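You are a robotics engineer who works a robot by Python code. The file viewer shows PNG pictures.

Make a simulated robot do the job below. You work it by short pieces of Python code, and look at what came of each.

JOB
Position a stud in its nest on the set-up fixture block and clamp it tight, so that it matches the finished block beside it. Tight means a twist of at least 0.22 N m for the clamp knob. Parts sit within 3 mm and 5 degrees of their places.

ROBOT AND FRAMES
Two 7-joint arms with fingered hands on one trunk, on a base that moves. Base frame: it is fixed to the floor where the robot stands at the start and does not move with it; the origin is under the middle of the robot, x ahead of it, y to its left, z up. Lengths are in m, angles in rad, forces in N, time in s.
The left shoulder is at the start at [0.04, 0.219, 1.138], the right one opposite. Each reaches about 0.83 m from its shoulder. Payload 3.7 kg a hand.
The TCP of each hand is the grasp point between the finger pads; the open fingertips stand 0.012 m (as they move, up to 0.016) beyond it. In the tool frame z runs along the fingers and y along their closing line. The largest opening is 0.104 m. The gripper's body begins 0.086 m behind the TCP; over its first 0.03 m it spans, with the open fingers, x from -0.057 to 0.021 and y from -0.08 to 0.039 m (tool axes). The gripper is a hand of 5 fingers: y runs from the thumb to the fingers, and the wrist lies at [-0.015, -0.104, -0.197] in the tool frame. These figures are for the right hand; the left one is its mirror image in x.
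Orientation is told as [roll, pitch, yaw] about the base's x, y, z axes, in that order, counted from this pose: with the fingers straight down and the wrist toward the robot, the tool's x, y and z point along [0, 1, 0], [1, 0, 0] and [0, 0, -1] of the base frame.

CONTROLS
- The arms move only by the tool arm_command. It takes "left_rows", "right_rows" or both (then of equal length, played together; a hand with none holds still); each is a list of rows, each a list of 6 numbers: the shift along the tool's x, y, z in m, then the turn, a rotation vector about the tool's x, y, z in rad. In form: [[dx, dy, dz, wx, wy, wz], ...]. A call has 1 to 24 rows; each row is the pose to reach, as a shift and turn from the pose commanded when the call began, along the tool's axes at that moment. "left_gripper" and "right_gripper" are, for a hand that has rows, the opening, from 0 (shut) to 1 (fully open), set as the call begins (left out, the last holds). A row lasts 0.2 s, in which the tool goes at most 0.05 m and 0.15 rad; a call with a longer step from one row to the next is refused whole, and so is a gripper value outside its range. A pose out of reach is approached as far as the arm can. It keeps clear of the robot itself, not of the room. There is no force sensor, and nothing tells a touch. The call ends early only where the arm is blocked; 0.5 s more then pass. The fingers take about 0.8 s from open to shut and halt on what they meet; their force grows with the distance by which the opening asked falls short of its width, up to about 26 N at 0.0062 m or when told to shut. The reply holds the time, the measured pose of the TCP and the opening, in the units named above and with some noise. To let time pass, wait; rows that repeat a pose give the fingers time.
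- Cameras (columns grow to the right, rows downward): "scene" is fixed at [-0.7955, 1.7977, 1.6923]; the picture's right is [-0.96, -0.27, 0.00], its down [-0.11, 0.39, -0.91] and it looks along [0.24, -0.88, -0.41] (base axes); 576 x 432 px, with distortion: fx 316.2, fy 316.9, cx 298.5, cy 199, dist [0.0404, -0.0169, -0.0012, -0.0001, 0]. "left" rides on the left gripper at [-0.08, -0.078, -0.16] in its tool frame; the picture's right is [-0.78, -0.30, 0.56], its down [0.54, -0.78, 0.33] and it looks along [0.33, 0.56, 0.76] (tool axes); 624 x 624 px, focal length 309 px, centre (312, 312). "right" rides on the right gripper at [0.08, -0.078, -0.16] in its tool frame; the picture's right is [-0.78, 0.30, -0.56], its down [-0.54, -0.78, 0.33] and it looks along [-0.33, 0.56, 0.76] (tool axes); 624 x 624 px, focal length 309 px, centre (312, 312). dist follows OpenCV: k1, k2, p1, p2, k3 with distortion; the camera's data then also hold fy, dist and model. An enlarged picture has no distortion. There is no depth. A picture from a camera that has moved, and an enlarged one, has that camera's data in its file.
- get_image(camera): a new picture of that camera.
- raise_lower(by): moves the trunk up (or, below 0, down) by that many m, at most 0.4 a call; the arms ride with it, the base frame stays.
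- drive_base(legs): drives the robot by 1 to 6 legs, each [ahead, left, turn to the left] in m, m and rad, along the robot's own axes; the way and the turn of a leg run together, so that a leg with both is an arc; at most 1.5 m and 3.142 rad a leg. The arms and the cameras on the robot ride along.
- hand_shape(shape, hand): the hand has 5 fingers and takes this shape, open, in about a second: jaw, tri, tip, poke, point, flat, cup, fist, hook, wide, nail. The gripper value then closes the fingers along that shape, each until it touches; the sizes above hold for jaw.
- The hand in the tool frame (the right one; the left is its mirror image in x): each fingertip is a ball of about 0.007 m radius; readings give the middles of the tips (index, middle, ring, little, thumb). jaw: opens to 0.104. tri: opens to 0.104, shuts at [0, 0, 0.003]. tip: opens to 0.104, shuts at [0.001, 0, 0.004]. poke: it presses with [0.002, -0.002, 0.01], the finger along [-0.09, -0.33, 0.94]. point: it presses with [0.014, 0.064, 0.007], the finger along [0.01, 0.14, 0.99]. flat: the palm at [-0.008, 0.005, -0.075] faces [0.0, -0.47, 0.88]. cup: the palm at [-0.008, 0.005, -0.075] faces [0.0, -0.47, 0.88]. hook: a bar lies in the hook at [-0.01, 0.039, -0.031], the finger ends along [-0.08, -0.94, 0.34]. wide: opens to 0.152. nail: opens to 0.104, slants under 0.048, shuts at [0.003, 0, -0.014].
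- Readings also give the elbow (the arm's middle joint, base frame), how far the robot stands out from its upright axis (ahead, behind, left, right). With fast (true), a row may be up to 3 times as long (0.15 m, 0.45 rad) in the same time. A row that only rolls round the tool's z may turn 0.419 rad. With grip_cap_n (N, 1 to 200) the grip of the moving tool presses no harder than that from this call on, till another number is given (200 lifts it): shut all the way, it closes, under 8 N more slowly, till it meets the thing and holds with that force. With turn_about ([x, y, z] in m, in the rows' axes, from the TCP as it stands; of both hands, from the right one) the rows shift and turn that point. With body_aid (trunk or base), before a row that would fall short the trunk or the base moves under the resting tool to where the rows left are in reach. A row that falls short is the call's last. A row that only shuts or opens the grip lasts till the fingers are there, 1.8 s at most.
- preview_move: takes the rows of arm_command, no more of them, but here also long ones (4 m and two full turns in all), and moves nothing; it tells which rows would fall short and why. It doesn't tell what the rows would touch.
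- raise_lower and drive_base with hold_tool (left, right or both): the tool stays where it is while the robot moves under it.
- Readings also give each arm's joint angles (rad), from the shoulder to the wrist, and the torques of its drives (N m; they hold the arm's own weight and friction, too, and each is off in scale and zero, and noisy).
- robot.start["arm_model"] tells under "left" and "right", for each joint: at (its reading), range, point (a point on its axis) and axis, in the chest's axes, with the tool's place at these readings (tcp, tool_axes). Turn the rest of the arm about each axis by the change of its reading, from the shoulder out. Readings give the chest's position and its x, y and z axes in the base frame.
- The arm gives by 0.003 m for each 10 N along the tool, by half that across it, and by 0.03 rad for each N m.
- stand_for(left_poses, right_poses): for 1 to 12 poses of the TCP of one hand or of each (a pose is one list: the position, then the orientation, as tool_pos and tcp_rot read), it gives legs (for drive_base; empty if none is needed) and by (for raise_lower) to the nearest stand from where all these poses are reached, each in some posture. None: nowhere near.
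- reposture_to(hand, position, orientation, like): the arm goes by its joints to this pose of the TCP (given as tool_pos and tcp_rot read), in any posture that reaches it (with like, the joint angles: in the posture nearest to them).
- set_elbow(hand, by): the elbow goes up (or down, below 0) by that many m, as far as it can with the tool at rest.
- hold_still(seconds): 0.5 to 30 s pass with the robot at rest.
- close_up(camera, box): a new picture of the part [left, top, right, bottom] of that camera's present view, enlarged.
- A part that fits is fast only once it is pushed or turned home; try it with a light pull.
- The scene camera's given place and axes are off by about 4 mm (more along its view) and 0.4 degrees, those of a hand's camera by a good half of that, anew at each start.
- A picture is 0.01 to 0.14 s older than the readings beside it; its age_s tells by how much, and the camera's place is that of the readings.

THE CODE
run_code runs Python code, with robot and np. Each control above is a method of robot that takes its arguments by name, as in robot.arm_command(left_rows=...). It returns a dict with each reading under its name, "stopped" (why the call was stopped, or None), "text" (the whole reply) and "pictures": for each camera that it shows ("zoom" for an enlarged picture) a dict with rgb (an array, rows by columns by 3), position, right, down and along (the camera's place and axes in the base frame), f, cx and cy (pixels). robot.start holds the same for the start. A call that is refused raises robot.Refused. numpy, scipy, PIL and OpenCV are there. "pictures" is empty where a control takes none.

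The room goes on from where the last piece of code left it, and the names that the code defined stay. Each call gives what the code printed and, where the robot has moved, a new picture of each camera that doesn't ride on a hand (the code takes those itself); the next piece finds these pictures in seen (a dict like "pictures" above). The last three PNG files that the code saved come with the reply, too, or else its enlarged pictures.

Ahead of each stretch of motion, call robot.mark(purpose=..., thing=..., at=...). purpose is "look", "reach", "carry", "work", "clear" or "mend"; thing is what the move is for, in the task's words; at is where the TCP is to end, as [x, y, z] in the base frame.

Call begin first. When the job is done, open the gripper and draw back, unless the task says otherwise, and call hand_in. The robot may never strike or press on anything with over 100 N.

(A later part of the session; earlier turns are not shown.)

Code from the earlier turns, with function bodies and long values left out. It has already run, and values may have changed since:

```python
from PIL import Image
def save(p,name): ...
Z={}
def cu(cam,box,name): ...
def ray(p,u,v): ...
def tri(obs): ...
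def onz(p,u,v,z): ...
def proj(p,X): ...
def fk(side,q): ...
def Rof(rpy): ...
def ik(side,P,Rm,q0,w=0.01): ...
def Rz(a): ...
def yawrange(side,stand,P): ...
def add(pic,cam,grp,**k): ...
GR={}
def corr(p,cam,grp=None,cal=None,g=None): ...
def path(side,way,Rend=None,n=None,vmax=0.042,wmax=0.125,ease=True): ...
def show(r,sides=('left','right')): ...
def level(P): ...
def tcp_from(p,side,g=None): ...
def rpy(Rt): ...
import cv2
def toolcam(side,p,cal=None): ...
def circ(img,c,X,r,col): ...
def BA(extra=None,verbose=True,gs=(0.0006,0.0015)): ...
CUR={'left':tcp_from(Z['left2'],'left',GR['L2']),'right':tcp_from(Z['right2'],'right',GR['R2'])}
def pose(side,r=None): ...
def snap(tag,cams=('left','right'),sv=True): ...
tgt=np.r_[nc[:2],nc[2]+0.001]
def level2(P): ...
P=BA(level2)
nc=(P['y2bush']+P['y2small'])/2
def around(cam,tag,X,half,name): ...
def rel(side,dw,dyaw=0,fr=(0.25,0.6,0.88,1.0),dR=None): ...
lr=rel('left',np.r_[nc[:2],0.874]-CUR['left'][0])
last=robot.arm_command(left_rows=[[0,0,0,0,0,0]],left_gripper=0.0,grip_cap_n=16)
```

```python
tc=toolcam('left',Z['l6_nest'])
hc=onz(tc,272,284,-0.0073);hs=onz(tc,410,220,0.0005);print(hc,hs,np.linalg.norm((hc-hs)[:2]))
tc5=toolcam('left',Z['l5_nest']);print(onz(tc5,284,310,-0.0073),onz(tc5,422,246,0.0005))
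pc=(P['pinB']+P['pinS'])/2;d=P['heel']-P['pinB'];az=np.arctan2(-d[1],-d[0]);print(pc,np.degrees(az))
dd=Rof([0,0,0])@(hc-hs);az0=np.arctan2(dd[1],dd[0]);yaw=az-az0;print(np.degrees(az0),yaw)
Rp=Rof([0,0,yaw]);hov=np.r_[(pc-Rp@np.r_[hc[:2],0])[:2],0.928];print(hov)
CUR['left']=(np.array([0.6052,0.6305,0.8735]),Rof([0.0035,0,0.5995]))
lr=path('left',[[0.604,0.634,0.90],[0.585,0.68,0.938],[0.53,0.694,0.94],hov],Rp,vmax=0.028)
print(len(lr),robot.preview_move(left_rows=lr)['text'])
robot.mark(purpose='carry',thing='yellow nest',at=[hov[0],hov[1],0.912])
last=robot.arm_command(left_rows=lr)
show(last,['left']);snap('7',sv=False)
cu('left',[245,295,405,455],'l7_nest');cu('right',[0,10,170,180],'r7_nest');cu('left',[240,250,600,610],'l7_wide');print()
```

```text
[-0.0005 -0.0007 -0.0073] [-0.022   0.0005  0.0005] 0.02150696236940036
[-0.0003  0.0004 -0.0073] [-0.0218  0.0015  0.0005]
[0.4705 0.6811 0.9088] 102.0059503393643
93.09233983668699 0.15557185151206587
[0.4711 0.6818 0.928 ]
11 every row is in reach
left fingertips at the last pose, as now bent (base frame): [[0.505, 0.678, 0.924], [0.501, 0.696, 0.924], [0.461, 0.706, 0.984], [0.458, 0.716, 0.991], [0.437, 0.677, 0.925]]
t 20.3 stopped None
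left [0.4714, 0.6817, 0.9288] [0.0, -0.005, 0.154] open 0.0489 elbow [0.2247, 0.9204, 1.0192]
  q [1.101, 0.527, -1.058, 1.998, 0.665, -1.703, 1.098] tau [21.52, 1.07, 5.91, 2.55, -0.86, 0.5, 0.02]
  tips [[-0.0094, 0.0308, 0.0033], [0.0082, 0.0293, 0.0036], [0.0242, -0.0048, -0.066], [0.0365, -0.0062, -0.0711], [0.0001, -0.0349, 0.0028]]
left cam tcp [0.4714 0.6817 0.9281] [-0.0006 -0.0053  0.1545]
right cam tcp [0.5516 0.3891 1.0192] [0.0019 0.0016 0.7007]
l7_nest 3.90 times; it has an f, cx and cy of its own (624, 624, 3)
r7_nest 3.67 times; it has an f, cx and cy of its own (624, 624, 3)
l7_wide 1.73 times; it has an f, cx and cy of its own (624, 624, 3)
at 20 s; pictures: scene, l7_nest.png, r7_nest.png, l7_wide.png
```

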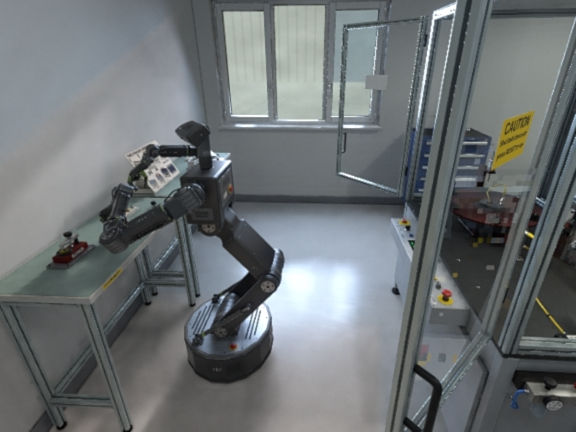

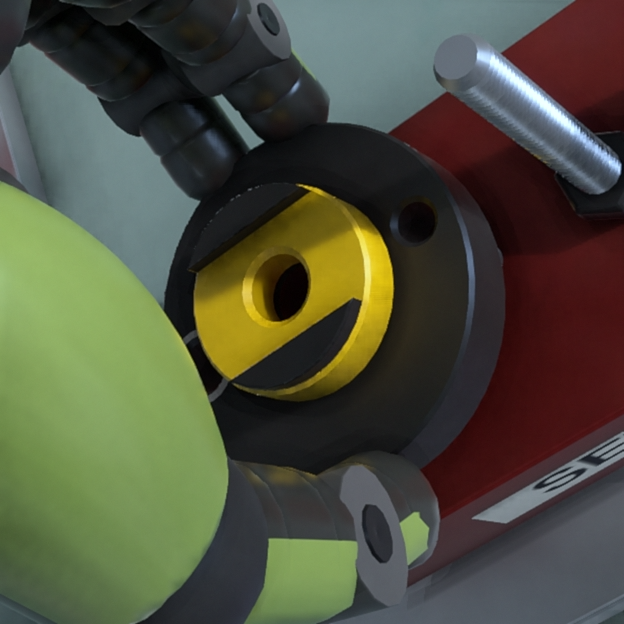

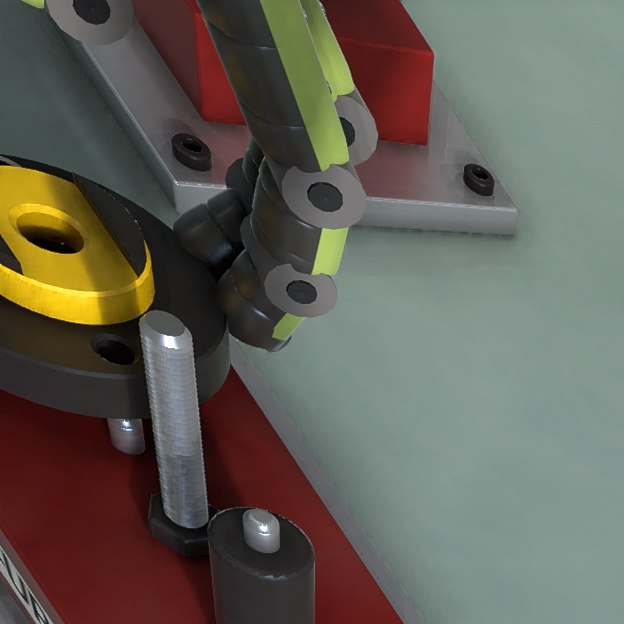

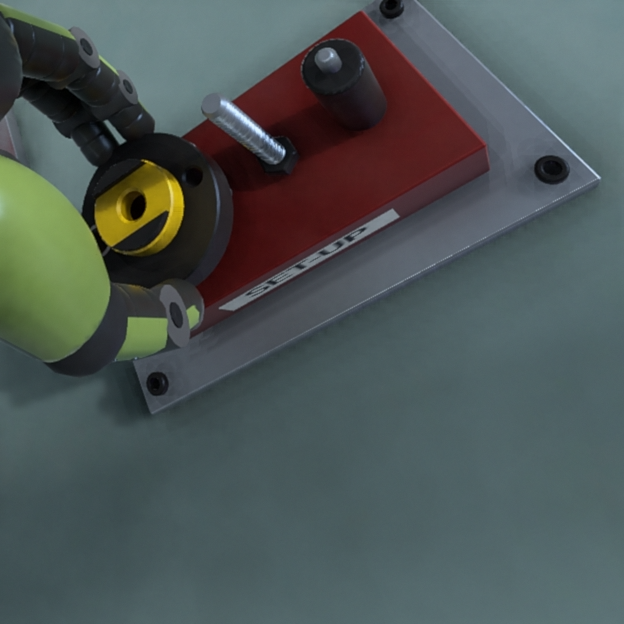

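```python
cu('left',[390,240,600,450],'l7_heel');cu('right',[0,130,160,290],'r7_low');cu('left',[300,400,404,504],'l7_sNL');print()
```

```text
l7_heel 2.97 times; it has an f, cx and cy of its own (624, 624, 3)
r7_low 3.90 times; it has an f, cx and cy of its own (624, 624, 3)
l7_sNL 6.00 times; it has an f, cx and cy of its own (624, 624, 3)
at 20 s; pictures: l7_heel.png, r7_low.png, l7_sNL.png
```

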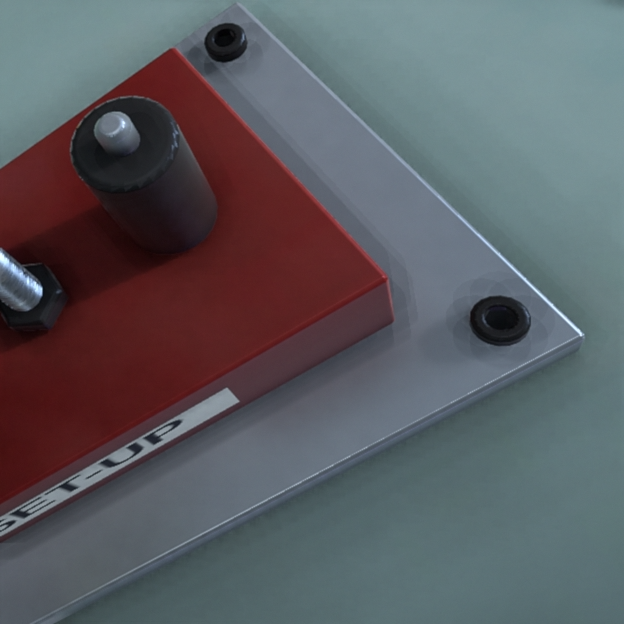

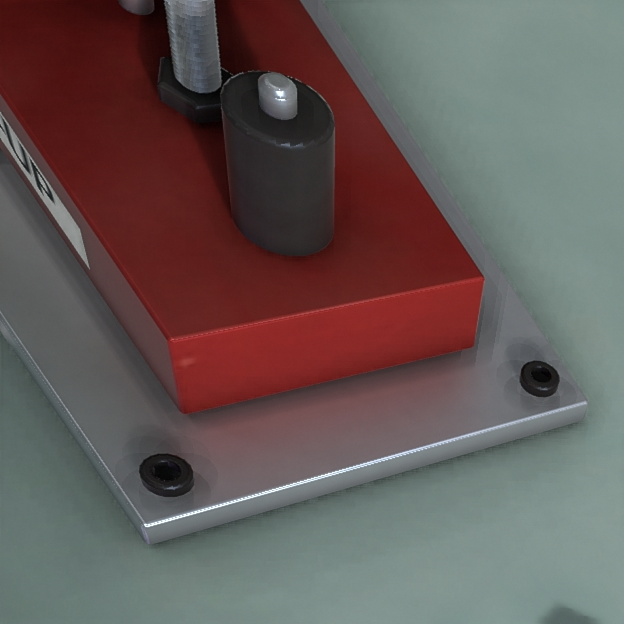

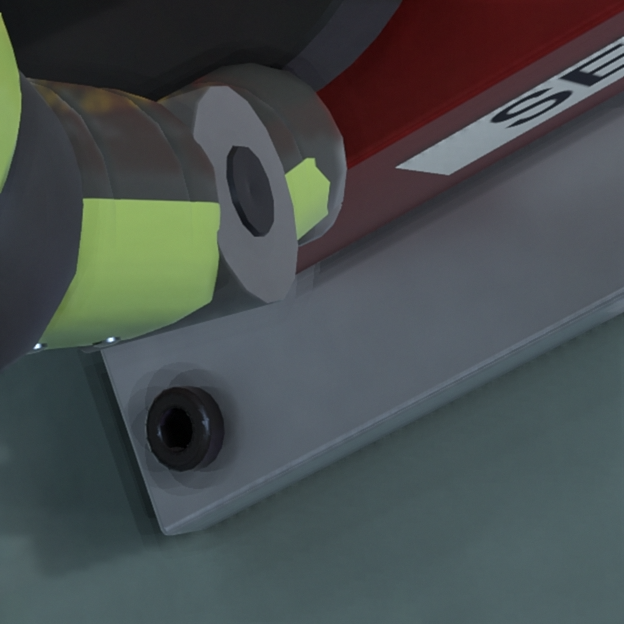

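```python
add('l7_nest','left','L7',rod=(456,58),n7hole=(276,284.5),n7small=(413.5,221))
add('l7_heel','left','L7',heel=(111,127),bFR=(173,47),bNR=(387,278),bNRb=(394,322),sFR=(224,39),sNR=(499,318))
add('l7_sNL','left','L7',sNL=(178,429))
add('r7_nest','right','R7',rod=(161,323),heel=(259,517),n7hole=(48,229),n7small=(113,349))
add('r7_low','right','R7',heel=(275,80),bFR=(483,277),bNR=(170,339),bNRb=(184,414),sNR=(165,471),sFR=(540,374))
add('l4_nest','left','L4',y2hole=(285,304.5),y2small=(433.5,235),y2bush=(197,391))
def level3(P):
    r=level2(P)
    a=P['heel'][:2];u=P['pinB'][:2]-a;u/=np.linalg.norm(u);nn=np.array([-u[1],u[0]])
    for n in('rod','pinS'): r.append((P[n][:2]-a)@nn/0.0001)
    r.append((((P['bFL']+P['bNL'])/2)[:2]-a)@nn/0.0002);r.append((((P['bFR']+P['bNR'])/2)[:2]-a)@nn/0.0002)
    r.append((np.linalg.norm((P['pinB']-P['pinS'])[:2])-np.linalg.norm((P['y2bush']-P['y2small'])[:2]))/0.0001)
    return r
P=BA(level3,gs=(0.0008,0.0015))
for n in ('n7hole','n7small','pinB','pinS','rod','heel','bFL','y2hole','y2small','h1','h2'): print(n,P[n])
pc=(P['pinB']+P['pinS'])/2
print('centre off',P['n7hole']-pc,'small off',P['n7small']-P['pinS'])
d=P['n7hole']-P['n7small'];print(np.degrees(np.arctan2(d[1],d[0])),np.linalg.norm(d[:2]),d[2]);d=P['pinB']-P['heel'];print(np.degrees(np.arctan2(d[1],d[0])))
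print(tcp_from(Z['left7'],'left',GR['L7'])[0])
```

```text
rms 0.581092406064845 [('l_setup', 'heel', array([-4.4, -0.1]))]
left [-0.0014  0.0012  0.0043  0.0028  0.0012 -0.0047]
right [ 0.0007  0.0015 -0.0027  0.0011  0.0056 -0.0024]
scene [-0.0016 -0.0009 -0.0004  0.0057 -0.0021  0.0018]
L0 [-0.0021 -0.0008 -0.     -0.0001 -0.0008  0.001 ]
L1 [-0.0003 -0.0004 -0.0001  0.0005 -0.     -0.001 ]
L2 [0.0002 0.0002 0.0004 0.0002 0.0002 0.0004]
L3 [-0.0008  0.0006 -0.0001 -0.0003 -0.0004  0.0004]
L4 [ 0.      0.0001 -0.0001 -0.0001  0.     -0.0002]
L7 [ 0.0001  0.0001  0.0007 -0.0001 -0.0003 -0.0007]
R0 [ 0.0004  0.0003  0.0001  0.0004  0.0002 -0.0002]
R1 [ 0.0005 -0.0003 -0.0002  0.0009  0.0004  0.0005]
R2 [-0.0001  0.0005  0.0001 -0.0004  0.001  -0.0009]
R3 [ 0.      0.0001  0.0002  0.0001  0.0001 -0.0009]
R7 [-0.0001  0.0004 -0.0003 -0.0011 -0.0007  0.0009]
n7hole [0.4707 0.6807 0.9346]
n7small [0.4754 0.66   0.9265]
pinB [0.4659 0.7024 0.9092]
pinS [0.4749 0.6603 0.9089]
rod [0.4801 0.6363 0.9574]
heel [0.4868 0.6052 0.9428]
bFL [0.4939 0.7219 0.9003]
y2hole [0.6056 0.6298 0.8809]
y2small [0.6189 0.6129 0.873 ]
h1 [0.4924 0.447  0.8722]
h2 [0.4708 0.4234 0.8722]
centre off [ 0.0003 -0.0006  0.0255] small off [ 0.0004 -0.0003  0.0176]
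102.61141550017211 0.02121406419358757 0.008093270660397334
102.14801686989348
[0.4717 0.682  0.9275]
at 20 s; pictures: none, as the robot has not moved
```

```python
def wrows(side,pts,yaws=None):
    Rt=CUR[side][1]
    return [list(np.r_[Rt.T@np.array(p,float),Rt.T@np.array([0,0,0 if yaws is None else yaws[i]])]) for i,p in enumerate(pts)]
def force(side,r,r0):
    q=np.array(r[side+'_joint angles']);p,Rm,Js=fk(side,q);Rc=np.array(r['chest axes']).T
    J=np.array([np.r_[np.cross(a,p-o),a] for a,o in Js]).T
    dt=np.array(r[side+'_joint torques'])-np.array(r0[side+'_joint torques'])
    w=1/np.array([0.8,0.8,0.4,0.4,0.12,0.12,0.08])
    F=np.linalg.lstsq((J[:3].T)*w[:,None],dt*w,rcond=None)[0]
    return -(Rc@F) # force on the hand
ref=last
c=np.array([-0.00035,0.00045,0])
last=robot.arm_command(left_rows=wrows('left',[c+[0,0,-0.002],c+[0,0,-0.0045],c+[0,0,-0.007],c+[0,0,-0.0095]]))
F=force('left',last,ref);show(last,['left']);print('F',F)
if F[2]<6:
    last=robot.arm_command(left_rows=wrows('left',[[0,0,-0.0025],[0,0,-0.0045],[0,0,-0.0055]]))
    F=force('left',last,ref);show(last,['left']);print('F',F)
snap('8',sv=False)
cu('left',[245,295,405,455],'l8_nest');cu('right',[0,10,170,180],'r8_nest');print()
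```

```text
t 21.4 stopped None
left [0.4718, 0.6827, 0.918] [-0.002, -0.003, 0.154] open 0.0489 elbow [0.2189, 0.9184, 1.0151]
  q [1.082, 0.532, -1.066, 1.998, 0.648, -1.686, 1.1] tau [20.12, 1.56, 6.09, 3.66, -0.82, 0.35, 0.04]
  tips [[-0.0094, 0.0308, 0.0033], [0.0082, 0.0293, 0.0036], [0.0242, -0.0048, -0.066], [0.0365, -0.0062, -0.0711], [0.0001, -0.0349, 0.0028]]
F [ 1.7829 -0.1855 -1.4197]
t 22.3 stopped None
left [0.4714, 0.6832, 0.914] [0.0, -0.005, 0.155] open 0.0487 elbow [0.2234, 0.9209, 1.0114]
  q [1.072, 0.534, -1.07, 2.0, 0.637, -1.679, 1.103] tau [18.19, 1.66, 4.92, 4.16, -0.44, 0.22, 0.06]
  tips [[-0.0094, 0.0308, 0.0033], [0.0078, 0.0311, 0.0037], [0.0242, -0.0048, -0.066], [0.0365, -0.0062, -0.0711], [0.0001, -0.0349, 0.0028]]
F [2.8576 0.4955 0.8194]
left cam tcp [0.4694 0.6823 0.914 ] [-0.0001 -0.0031  0.1571]
right cam tcp [0.552  0.389  1.0191] [0.002  0.0016 0.7006]
l8_nest 3.90 times; it has an f, cx and cy of its own (624, 624, 3)
r8_nest 3.67 times; it has an f, cx and cy of its own (624, 624, 3)
at 22 s; pictures: scene, l8_nest.png, r8_nest.png
```

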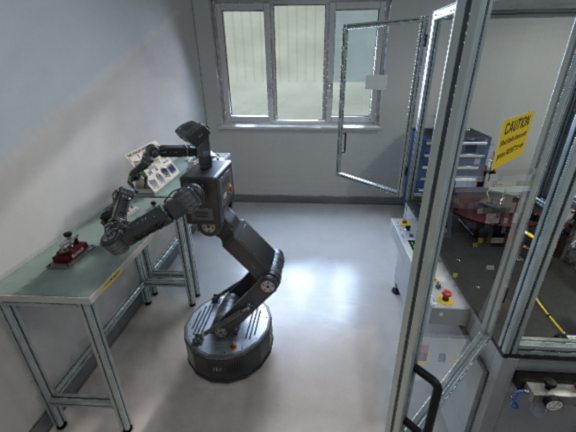

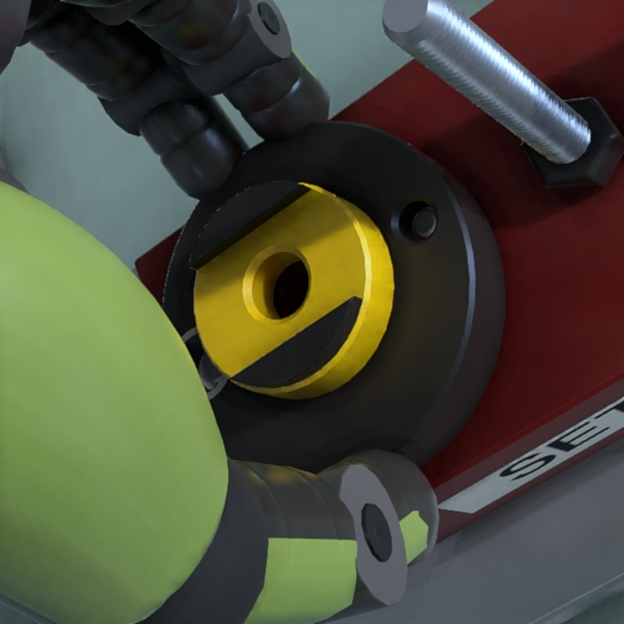

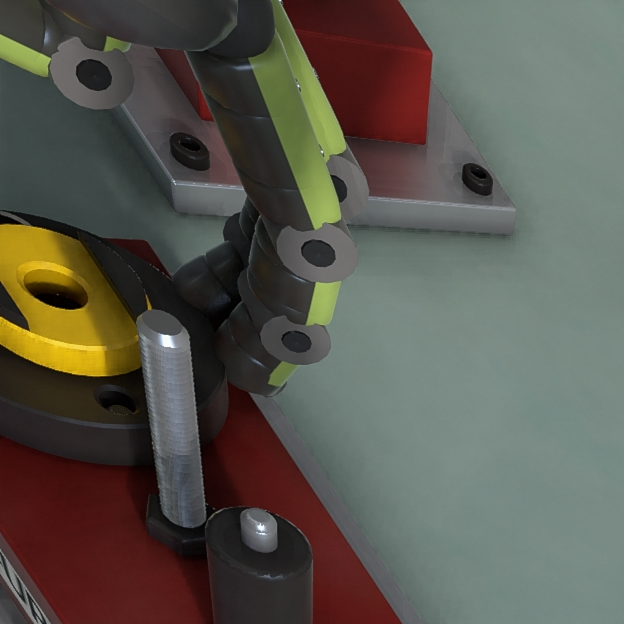

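```python
add('l8_nest','left','L8',rod=(405,17),n8hole=(276.5,283),n8small=(414,220.5),bFL=(134,262))
add('r8_nest','right','R8',rod=(159,322),heel=(256,516),n8hole=(51,285),n8small=(116,399),bFL=(147,240))
P=BA(level3,gs=(0.0008,0.0015),verbose=False)
for n in ('n8hole','n8small','pinS','bFL','msmall','silver'): print(n,P[n])
sv=P['silver']
lr=path('left',[CUR['left'][0]+[0,0,0.035],[0.455,0.76,1.015],[0.43,0.90,1.04]],Rof([0,0,-0.45]),vmax=0.035)
rr=path('right',[[sv[0],sv[1],0.925]],Rof([0,0,0.55]),n=len(lr))
print(len(lr),robot.preview_move(left_rows=lr,right_rows=rr)['text']);print(np.array(lr)[:5])
```

```text
n8hole [0.4698 0.68   0.922 ]
n8small [0.4747 0.6598 0.9132]
pinS [0.4748 0.6605 0.9088]
bFL [0.4938 0.7222 0.9002]
msmall [0.5379 0.8882 0.9125]
silver [0.6215 0.4075 0.8891]
12 every row is in reach
left fingertips at the last pose, as now bent (base frame): [[0.456, 0.879, 1.034], [0.464, 0.894, 1.034], [0.44, 0.925, 1.104], [0.443, 0.937, 1.109], [0.401, 0.916, 1.035]]
right fingertips at the last pose, as now bent (base frame): [[0.638, 0.429, 0.922], [0.648, 0.413, 0.922], [0.628, 0.382, 0.981], [0.633, 0.372, 0.987], [0.598, 0.393, 0.923]]
[[-0.      0.     -0.0147  0.0001 -0.      0.0293]
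 [-0.      0.0001 -0.0331  0.0004 -0.0001  0.0703]
 [ 0.0056  0.     -0.052   0.0006 -0.0002  0.1205]
 [ 0.0249 -0.0005 -0.0721  0.0009 -0.0002  0.1776]
 [ 0.0534 -0.0012 -0.0901  0.0012 -0.0003  0.2394]]
at 22 s; pictures: scene
```

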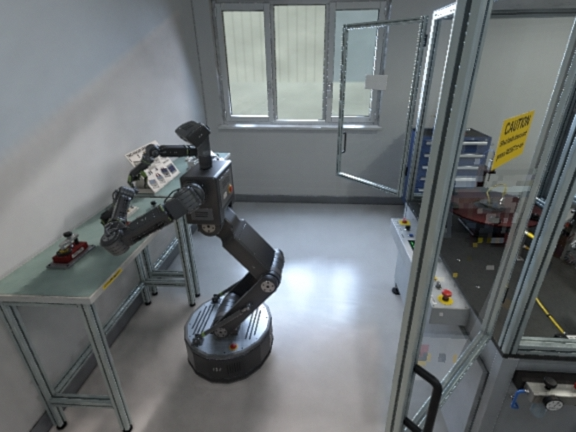

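```python
robot.mark(purpose='clear',thing='yellow nest',at=[0.43,0.90,1.04])
last=robot.arm_command(left_rows=[[0,0,0,0,0,0]],left_gripper=0.68)
robot.mark(purpose='reach',thing='steel ball stud',at=[sv[0],sv[1],0.892])
last=robot.arm_command(left_rows=lr,right_rows=rr)
show(last);snap('9',sv=False)
around('left','9',[0.475,0.66,0.92],60,'l9_block');around('right','9',sv,52,'r9_stud');save(Z['right9'],'right.png')
print(proj(corr(Z['r9_stud'],'right'),sv))
```

```text
t 27.3 stopped None
left [0.4324, 0.9009, 1.0378] [-0.004, -0.003, -0.447] open 0.0717 elbow [0.0975, 1.0219, 1.0837]
  q [1.119, 1.072, -0.639, 1.747, 1.501, -1.473, -0.094] tau [17.09, 4.21, 5.44, 1.51, 0.05, 0.65, 0.02]
  tips [[-0.0073, 0.0418, 0.0042], [0.0082, 0.043, 0.0037], [0.0249, -0.0069, -0.0564], [0.0366, -0.0081, -0.0625], [-0.0004, -0.0438, 0.0027]]
right [0.621, 0.4072, 0.9241] [0.001, 0.002, 0.551] open 0.0385 elbow [0.3485, 0.1133, 1.1286]
  q [1.52, 0.871, -1.553, 1.611, -1.885, 0.96, -2.663] tau [14.09, 0.37, 6.53, 1.0, -0.16, -0.55, 0.05]
  tips [[0.0092, 0.0267, 0.0046], [-0.009, 0.0255, 0.0039], [-0.0252, -0.0079, -0.0552], [-0.037, -0.0083, -0.0614], [0.0001, -0.0276, 0.0032]]
left cam tcp [0.4314 0.901  1.0371] [-0.0039 -0.0025 -0.4457]
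right cam tcp [0.6209 0.4053 0.9255] [0.0004 0.0014 0.5523]
l9_block 5.20 times; it has an f, cx and cy of its own (624, 624, 3)
r9_stud 6.00 times; it has an f, cx and cy of its own (624, 624, 3)
[314.9516 314.8633]
at 27 s; pictures: scene, l9_block.png, r9_stud.png, right.png
```

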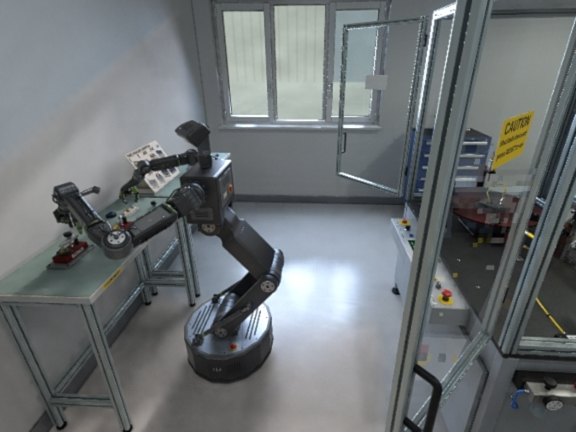

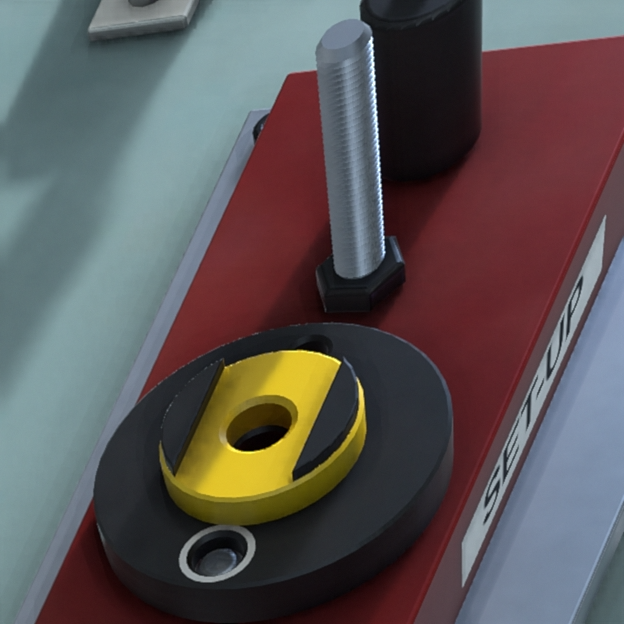

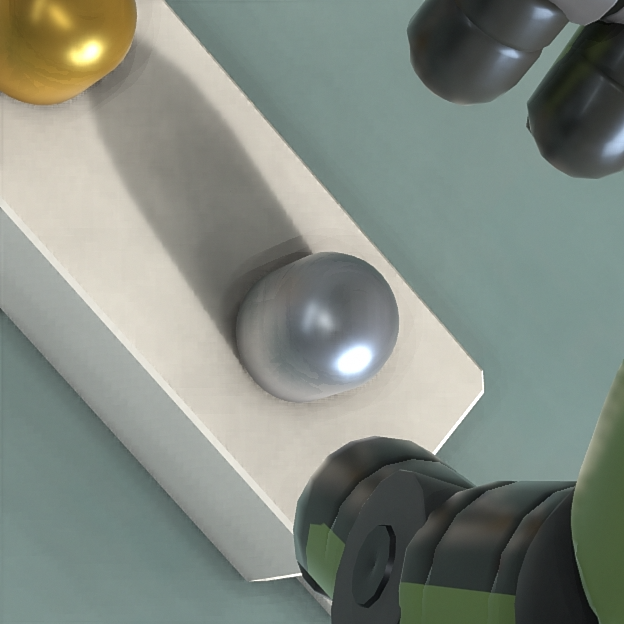

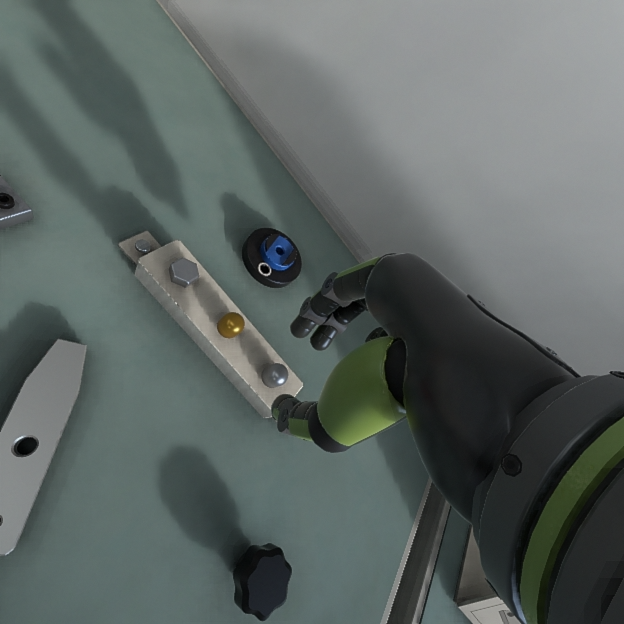

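```python
cu('right',[110,215,320,425],'r9_rack');cu('right',[0,330,300,624],'r9_strap');around('left','9',[0.53,0.52,0.89],110,'l9_far');print()
```

```text
r9_rack 2.97 times; it has an f, cx and cy of its own (624, 624, 3)
r9_strap 2.08 times; it has an f, cx and cy of its own (624, 624, 3)
l9_far 2.84 times; it has an f, cx and cy of its own (624, 624, 3)
at 27 s; pictures: r9_rack.png, r9_strap.png, l9_far.png
```

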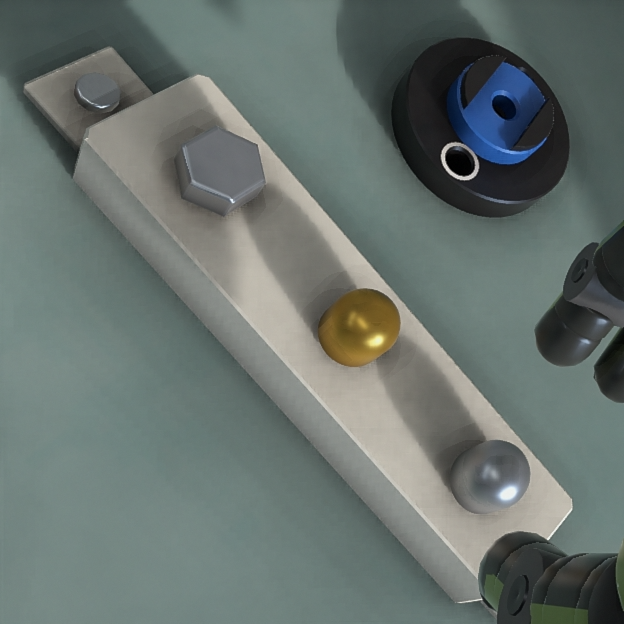

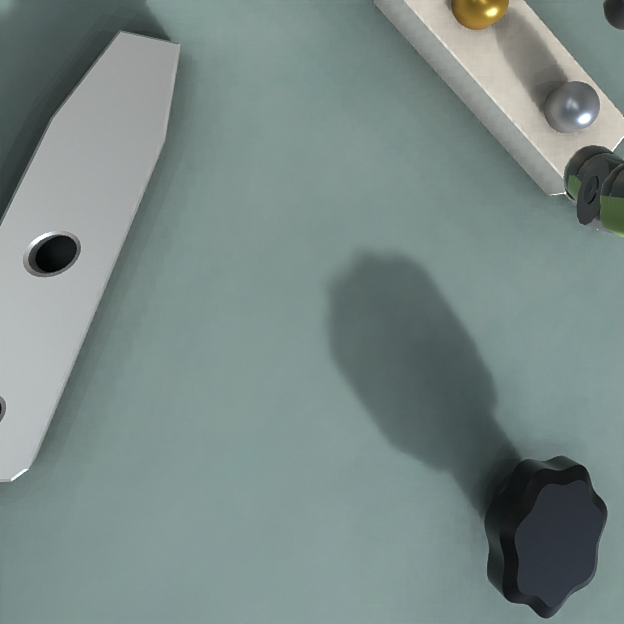

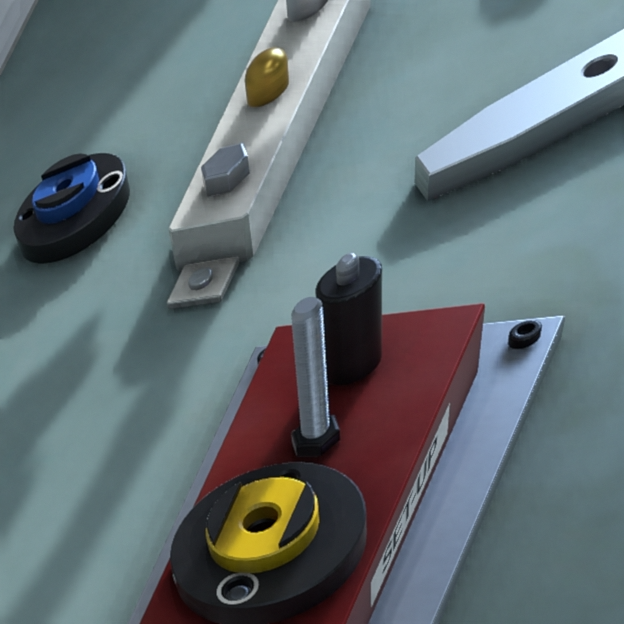

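```python
add('r9_rack','right','R9',tab2=(98,90),bluehole=(505,105),bbush=(460,161),rkA=(86,135),rkB=(200,75),rkC=(573,505),hexT=(226,161))
add('r2_rack','right','R2',rkA=(65,94),rkB=(164,56),rkC=(445,485),hexT=(178,131))
add('r1_rack','right','R1',rkA=(211,134),rkB=(241,63),hexT=(290,120))
add('r9_strap','right','R9',n1=(121,31),n2=(180,44),h1=(52,254),knob=(560,545))
add('r9_stud','right','R9',dome=(329,321))
add('r2_rack','right','R2',dome=(376,438))
add('r1_rack','right','R1',dome=(495,260))
add('l_parts','left','L0',dome=(257,199))
add('l9_far','left','L9',rkA=(247,215),rkB=(171,229),tab2=(200,277),n1=(429,172),n2=(416,156),h1=(599,65),heel=(348,258),bNR=(484,304),bFR=(277,327),sNR=(525,330),bbush=(111,182),bluehole=(64,183),hexT=(226,160))
add('l9_block','left','L9',rod=(344,35),bFR=(288,74),nhole=(259,423),nbush=(217,553))
def level4(P):
    r=level3(P)
    z=np.array([P[n][2] for n in('rkA','rkB','rkC')]);r.extend((z-z.mean())/0.0002)
    return r
P=BA(level4,gs=(0.0008,0.0015))
for n in ('dome','silver','rkA','rkB','rkC','hexT','pinB','pinS','rod','heel','bFL','y2hole','y2small','h1','h2','n1','n2','knob'): print(n,P[n])
c9=corr(Z['l9_block'],'left','L9');print(onz(c9,259,423,0.9205),onz(c9,217,553,0.9126),(P['pinB']+P['pinS'])/2)
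print(onz(corr(Z['l9_far'],'left','L9'),429,199,0.8602))
print(tcp_from(Z['right9'],'right',GR['R9'])[0])
```

```text
rms 0.6346718892082148 [('l_parts', 'knob', array([-1.3, -3.2])), ('l_setup', 'heel', array([-4.5, -0.2])), ('r2_strap', 'knob', array([-0.5,  2.9]))]
left [-0.0013  0.001   0.004   0.0034  0.0011 -0.0043]
right [ 0.0007  0.0014 -0.003   0.0009  0.0055 -0.0017]
scene [-0.0024  0.0001 -0.0024  0.0061 -0.0012  0.0025]
L0 [-0.0022 -0.0006 -0.0002 -0.0005 -0.0007  0.0017]
L1 [-0.0006 -0.0003 -0.0001  0.0004 -0.0003 -0.0009]
L2 [0.0002 0.0003 0.0004 0.0001 0.0002 0.0005]
L3 [-0.0008  0.0007 -0.0001 -0.0003 -0.0004  0.0004]
L4 [-0.      0.0002 -0.0001 -0.0002 -0.     -0.0001]
L7 [-0.0001  0.0002  0.0008 -0.0004 -0.0005 -0.0006]
L8 [-0.0002 -0.0014  0.0002  0.0007  0.0004 -0.0004]
L9 [ 0.0008 -0.0002 -0.0003  0.0006  0.0002  0.    ]
R0 [ 0.0003  0.0002  0.0002  0.0001  0.0004 -0.0006]
R1 [ 0.0006 -0.0003 -0.0004  0.0008  0.0006  0.0004]
R2 [-0.      0.0006  0.0001 -0.0007  0.001  -0.0005]
R3 [ 0.0001  0.0003  0.0002  0.0001  0.0003 -0.0009]
R7 [-0.      0.0005 -0.0003 -0.0013 -0.0005  0.0008]
R8 [-0.0001  0.0003  0.0001 -0.0003 -0.0003 -0.0001]
R9 [-0.0006 -0.0006  0.0001  0.0009 -0.0004  0.0002]
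dome [0.6211 0.4074 0.8916]
silver [0.6212 0.4072 0.8895]
rkA [0.5808 0.5194 0.8822]
rkB [0.6118 0.5262 0.8822]
rkC [0.6416 0.388  0.8822]
hexT [0.6017 0.5009 0.8915]
pinB [0.466  0.7024 0.9094]
pinS [0.4749 0.6603 0.9091]
rod [0.4801 0.6363 0.9575]
heel [0.4868 0.6051 0.9432]
bFL [0.4941 0.7222 0.9003]
y2hole [0.6057 0.6298 0.881 ]
y2small [0.6189 0.6128 0.8731]
h1 [0.4922 0.4468 0.8725]
h2 [0.4705 0.4234 0.8725]
n1 [0.5244 0.4913 0.8724]
n2 [0.5343 0.4821 0.8723]
knob [0.5498 0.3117 0.8886]
[0.4703 0.6814 0.9205] [0.4658 0.7025 0.9126] [0.4705 0.6814 0.9093]
[0.5246 0.4901 0.8602]
[0.6208 0.4064 0.9253]
at 27 s; pictures: none, as the robot has not moved
```

```python
CUR['right']=tcp_from(Z['right9'],'right',GR['R9'])
Rt=CUR['right'][1];st=np.r_[(P['dome'][:2]+P['silver'][:2])/2,0.8952]-Rt@np.array([0,0.001,0])
dw=st-CUR['right'][0];print(dw)
ref=last
last=robot.arm_command(right_rows=rel('right',dw))
show(last,['right']);print(force('right',last,ref));snap('10',sv=False)
cu('right',[254,312,358,416],'r10_stud');around('left','10',P['dome'],45,'l10_stud')
tc=toolcam('right',Z['r10_stud']);print([proj(tc,[0,0.001,z]) for z in (0.0036,0.013)])
```

```text
[-0.0005  0.0004 -0.0301]
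t 28.3 stopped None
right [0.6208, 0.4083, 0.8958] [0.001, 0.002, 0.551] open 0.0385 elbow [0.347, 0.1165, 1.1188]
  q [1.466, 0.862, -1.571, 1.6, -1.934, 0.906, -2.644] tau [14.54, 0.26, 6.59, 1.12, -0.26, -0.55, 0.18]
  tips [[0.0092, 0.0267, 0.0046], [-0.009, 0.0255, 0.0039], [-0.0252, -0.0079, -0.0552], [-0.037, -0.0083, -0.0614], [0.0001, -0.0276, 0.0032]]
[-0.1383  0.0106 -0.3254]
left cam tcp [0.4315 0.9012 1.0371] [-0.0039 -0.0026 -0.4457]
right cam tcp [0.6211 0.4087 0.8948] [-0.0001  0.0027  0.554 ]
r10_stud 6.00 times; it has an f, cx and cy of its own (624, 624, 3)
l10_stud 6.93 times; it has an f, cx and cy of its own (624, 624, 3)
[array([277.001 , 325.8939]), array([231.6655, 342.8946])]
at 28 s; pictures: scene, r10_stud.png, l10_stud.png
```

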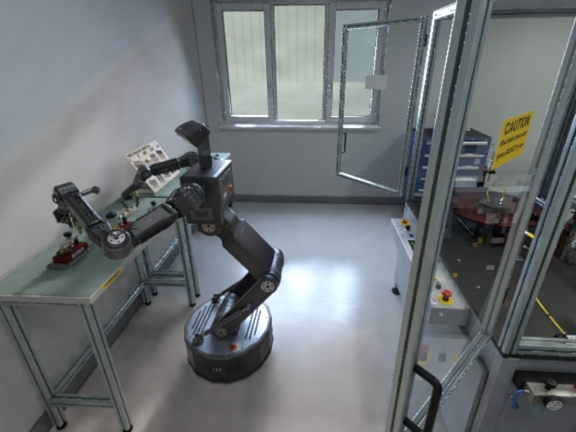

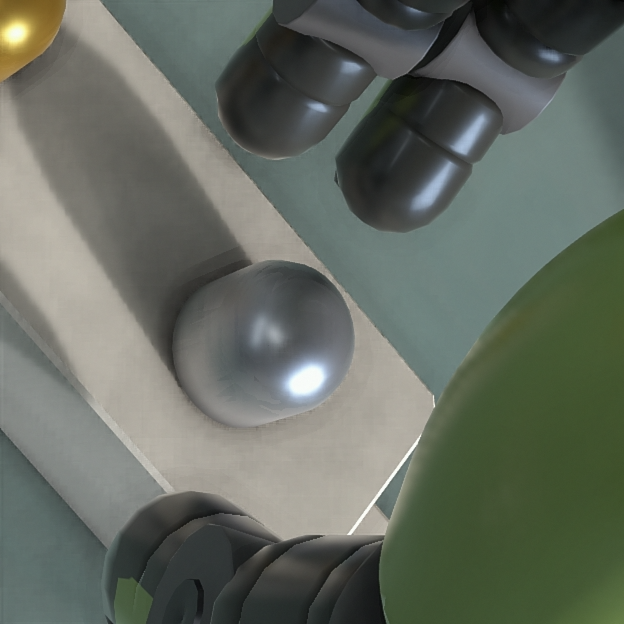

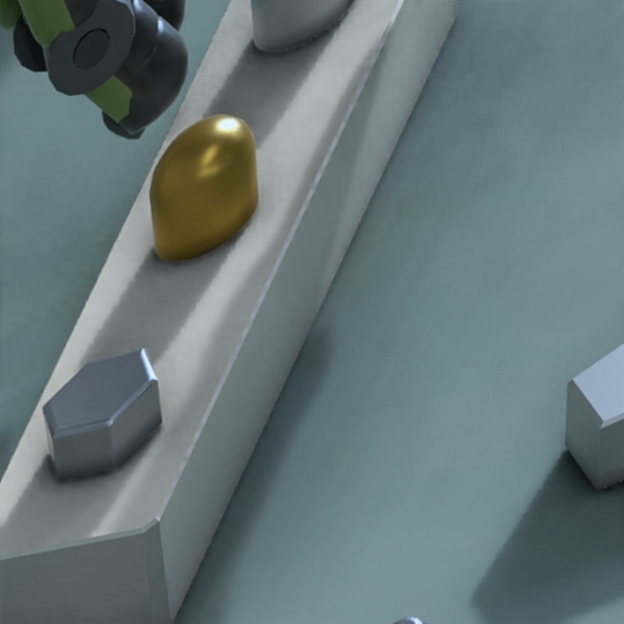

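```python
last=robot.arm_command(right_rows=[[0,-0.0006,0.0009,0,0,0]]*4,right_gripper=0.0,grip_cap_n=9)
show(last,['right']);print(force('right',last,ref));snap('11',cams=['right'],sv=False)
cu('right',[254,312,358,416],'r11_stud');print()
```

```text
t 29.6 stopped None
right [0.6199, 0.4078, 0.8956] [0.001, 0.001, 0.551] open 0.0076 elbow [0.3497, 0.1149, 1.1197]
  q [1.464, 0.866, -1.571, 1.604, -1.937, 0.902, -2.642] tau [13.86, -0.02, 6.09, 1.45, 0.06, -0.14, 0.05]
  tips [[0.0094, 0.0086, 0.0051], [-0.0083, 0.012, 0.0049], [-0.0252, -0.0079, -0.0552], [-0.037, -0.0083, -0.0614], [0.0, -0.015, 0.0021]]
[ 2.4374  1.0391 -0.2963]
right cam tcp [0.6192 0.4074 0.8942] [0.     0.0003 0.5533]
r11_stud 6.00 times; it has an f, cx and cy of its own (624, 624, 3)
at 30 s; pictures: scene, r11_stud.png
```

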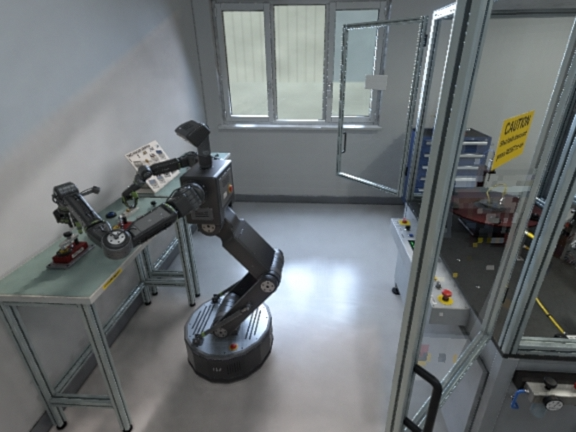

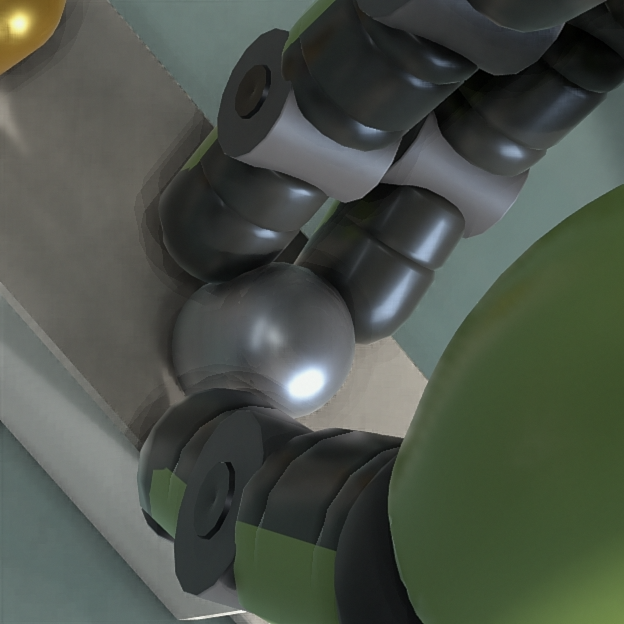

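```python
pc=(P['pinB']+P['pinS'])/2
CUR['right']=(np.array([0.6201,0.4073,0.8946]),Rof([0.0005,0.001,0.552]))
p0=CUR['right'][0]
hov=np.r_[pc[:2],0.962]
Rp=Rof([0,0,0.7])
rr2=path('right',[p0+[0,0,0.012],p0+[0,0,0.032],[0.61,0.47,0.975],[0.575,0.60,0.985],[0.52,0.675,0.978],hov],Rp,vmax=0.034)
Rt=CUR['right'][1]
first=[list(np.r_[Rt.T@np.array([0,0,z]),0,0,0]) for z in (0.004,0.012,0.022)]
CUR['right']=(p0+[0,0,0.022],Rt)
rest=path('right',[p0+[0,0,0.04],[0.61,0.47,0.975],[0.575,0.60,0.985],[0.52,0.675,0.978],hov],Rp,vmax=0.036)
rr=first+[list(np.array(x)+first[-1]) for x in rest]
print(len(rr),robot.preview_move(right_rows=rr)['text'])
robot.mark(purpose='carry',thing='steel ball stud',at=[pc[0],pc[1],0.935])
last=robot.arm_command(right_rows=rr)
show(last,['right']);snap('12',sv=False)
cu('right',[215,305,365,455],'r12_stud');around('left','12',np.r_[pc[:2],0.937],52,'l12_stud');cu('right',[150,250,450,550],'r12_wide');print()
```

```text
17 every row is in reach
right fingertips at the last pose, as now bent (base frame): [[0.472, 0.695, 0.957], [0.486, 0.683, 0.957], [0.481, 0.658, 1.017], [0.488, 0.648, 1.023], [0.459, 0.672, 0.959]]
t 33.5 stopped None
right [0.4699, 0.6823, 0.9612] [-0.001, 0.0, 0.693] open 0.0076 elbow [0.405, 0.3054, 1.1632]
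  q [1.627, 0.222, -1.578, 1.689, -2.079, 1.223, -2.066] tau [15.13, -0.2, 6.84, 0.39, -0.42, -0.16, 0.09]
  tips [[0.0087, 0.0065, 0.0044], [-0.0089, 0.011, 0.0034], [-0.0247, -0.0036, -0.0662], [-0.0367, -0.0038, -0.07], [-0.0001, -0.0141, 0.0034]]
left cam tcp [0.4311 0.9008 1.0362] [-0.0049 -0.0019 -0.4461]
right cam tcp [0.4685 0.6817 0.9621] [-0.0017  0.0004  0.6957]
r12_stud 4.16 times; it has an f, cx and cy of its own (624, 624, 3)
l12_stud 6.00 times; it has an f, cx and cy of its own (624, 624, 3)
r12_wide 2.08 times; it has an f, cx and cy of its own (624, 624, 3)
at 33 s; pictures: scene, r12_stud.png, l12_stud.png, r12_wide.png
```

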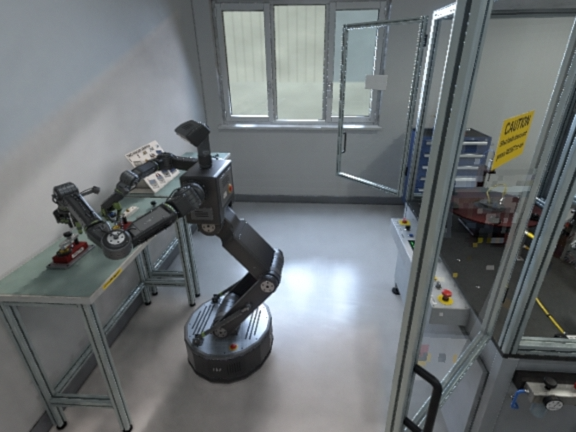

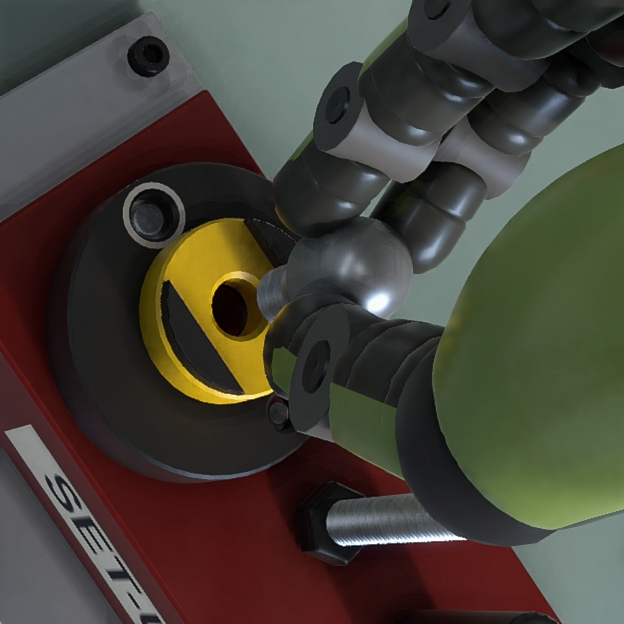

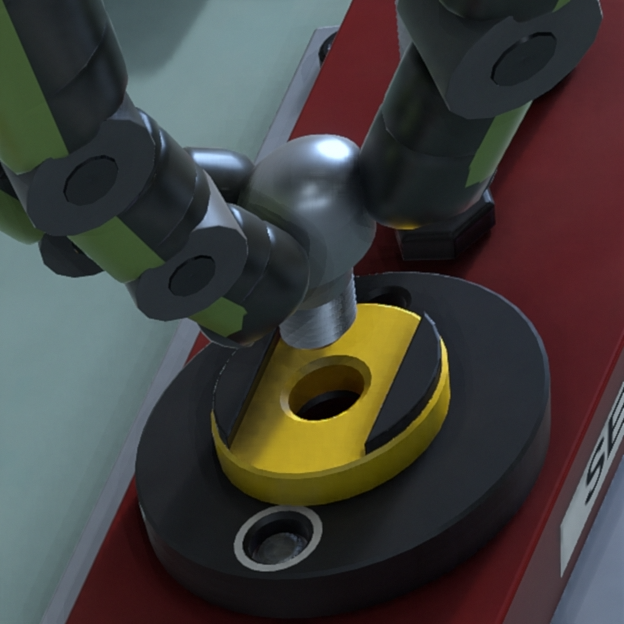

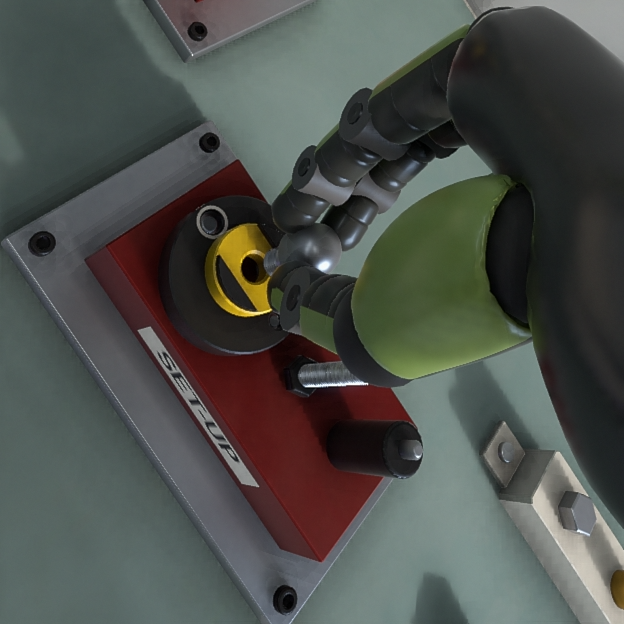

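```python
def bright(name,g=0.65,sc=1):
    img=np.clip((Z[name]['rgb']/255.)**g*255,0,255).astype(np.uint8);return np.ascontiguousarray(img)
def cropgrid(name,box,out,g=0.65,img=None,step=20):
    img=bright(name,g) if img is None else img
    x0,y0,x1,y1=box;s=int(900/max(x1-x0,y1-y0))
    im=cv2.resize(img[y0:y1,x0:x1],None,fx=s,fy=s,interpolation=cv2.INTER_CUBIC)
    for x in range((x0//step+1)*step,x1,step):
        for y in range((y0//step+1)*step,y1,step): cv2.circle(im,((x-x0)*s,(y-y0)*s),1,(255,0,0),-1)
        cv2.putText(im,str(x),((x-x0)*s-14,12),0,0.42,(255,255,0),1)
    for y in range((y0//step+1)*step,y1,step): cv2.putText(im,str(y),(0,(y-y0)*s+4),0,0.42,(255,255,0),1)
    Image.fromarray(im).save(out)
cropgrid('l12_stud',(200,120,500,420),'a.png');cropgrid('r12_stud',(200,190,425,415),'b.png')
```

```text
at 33 s; pictures: a.png, b.png
```

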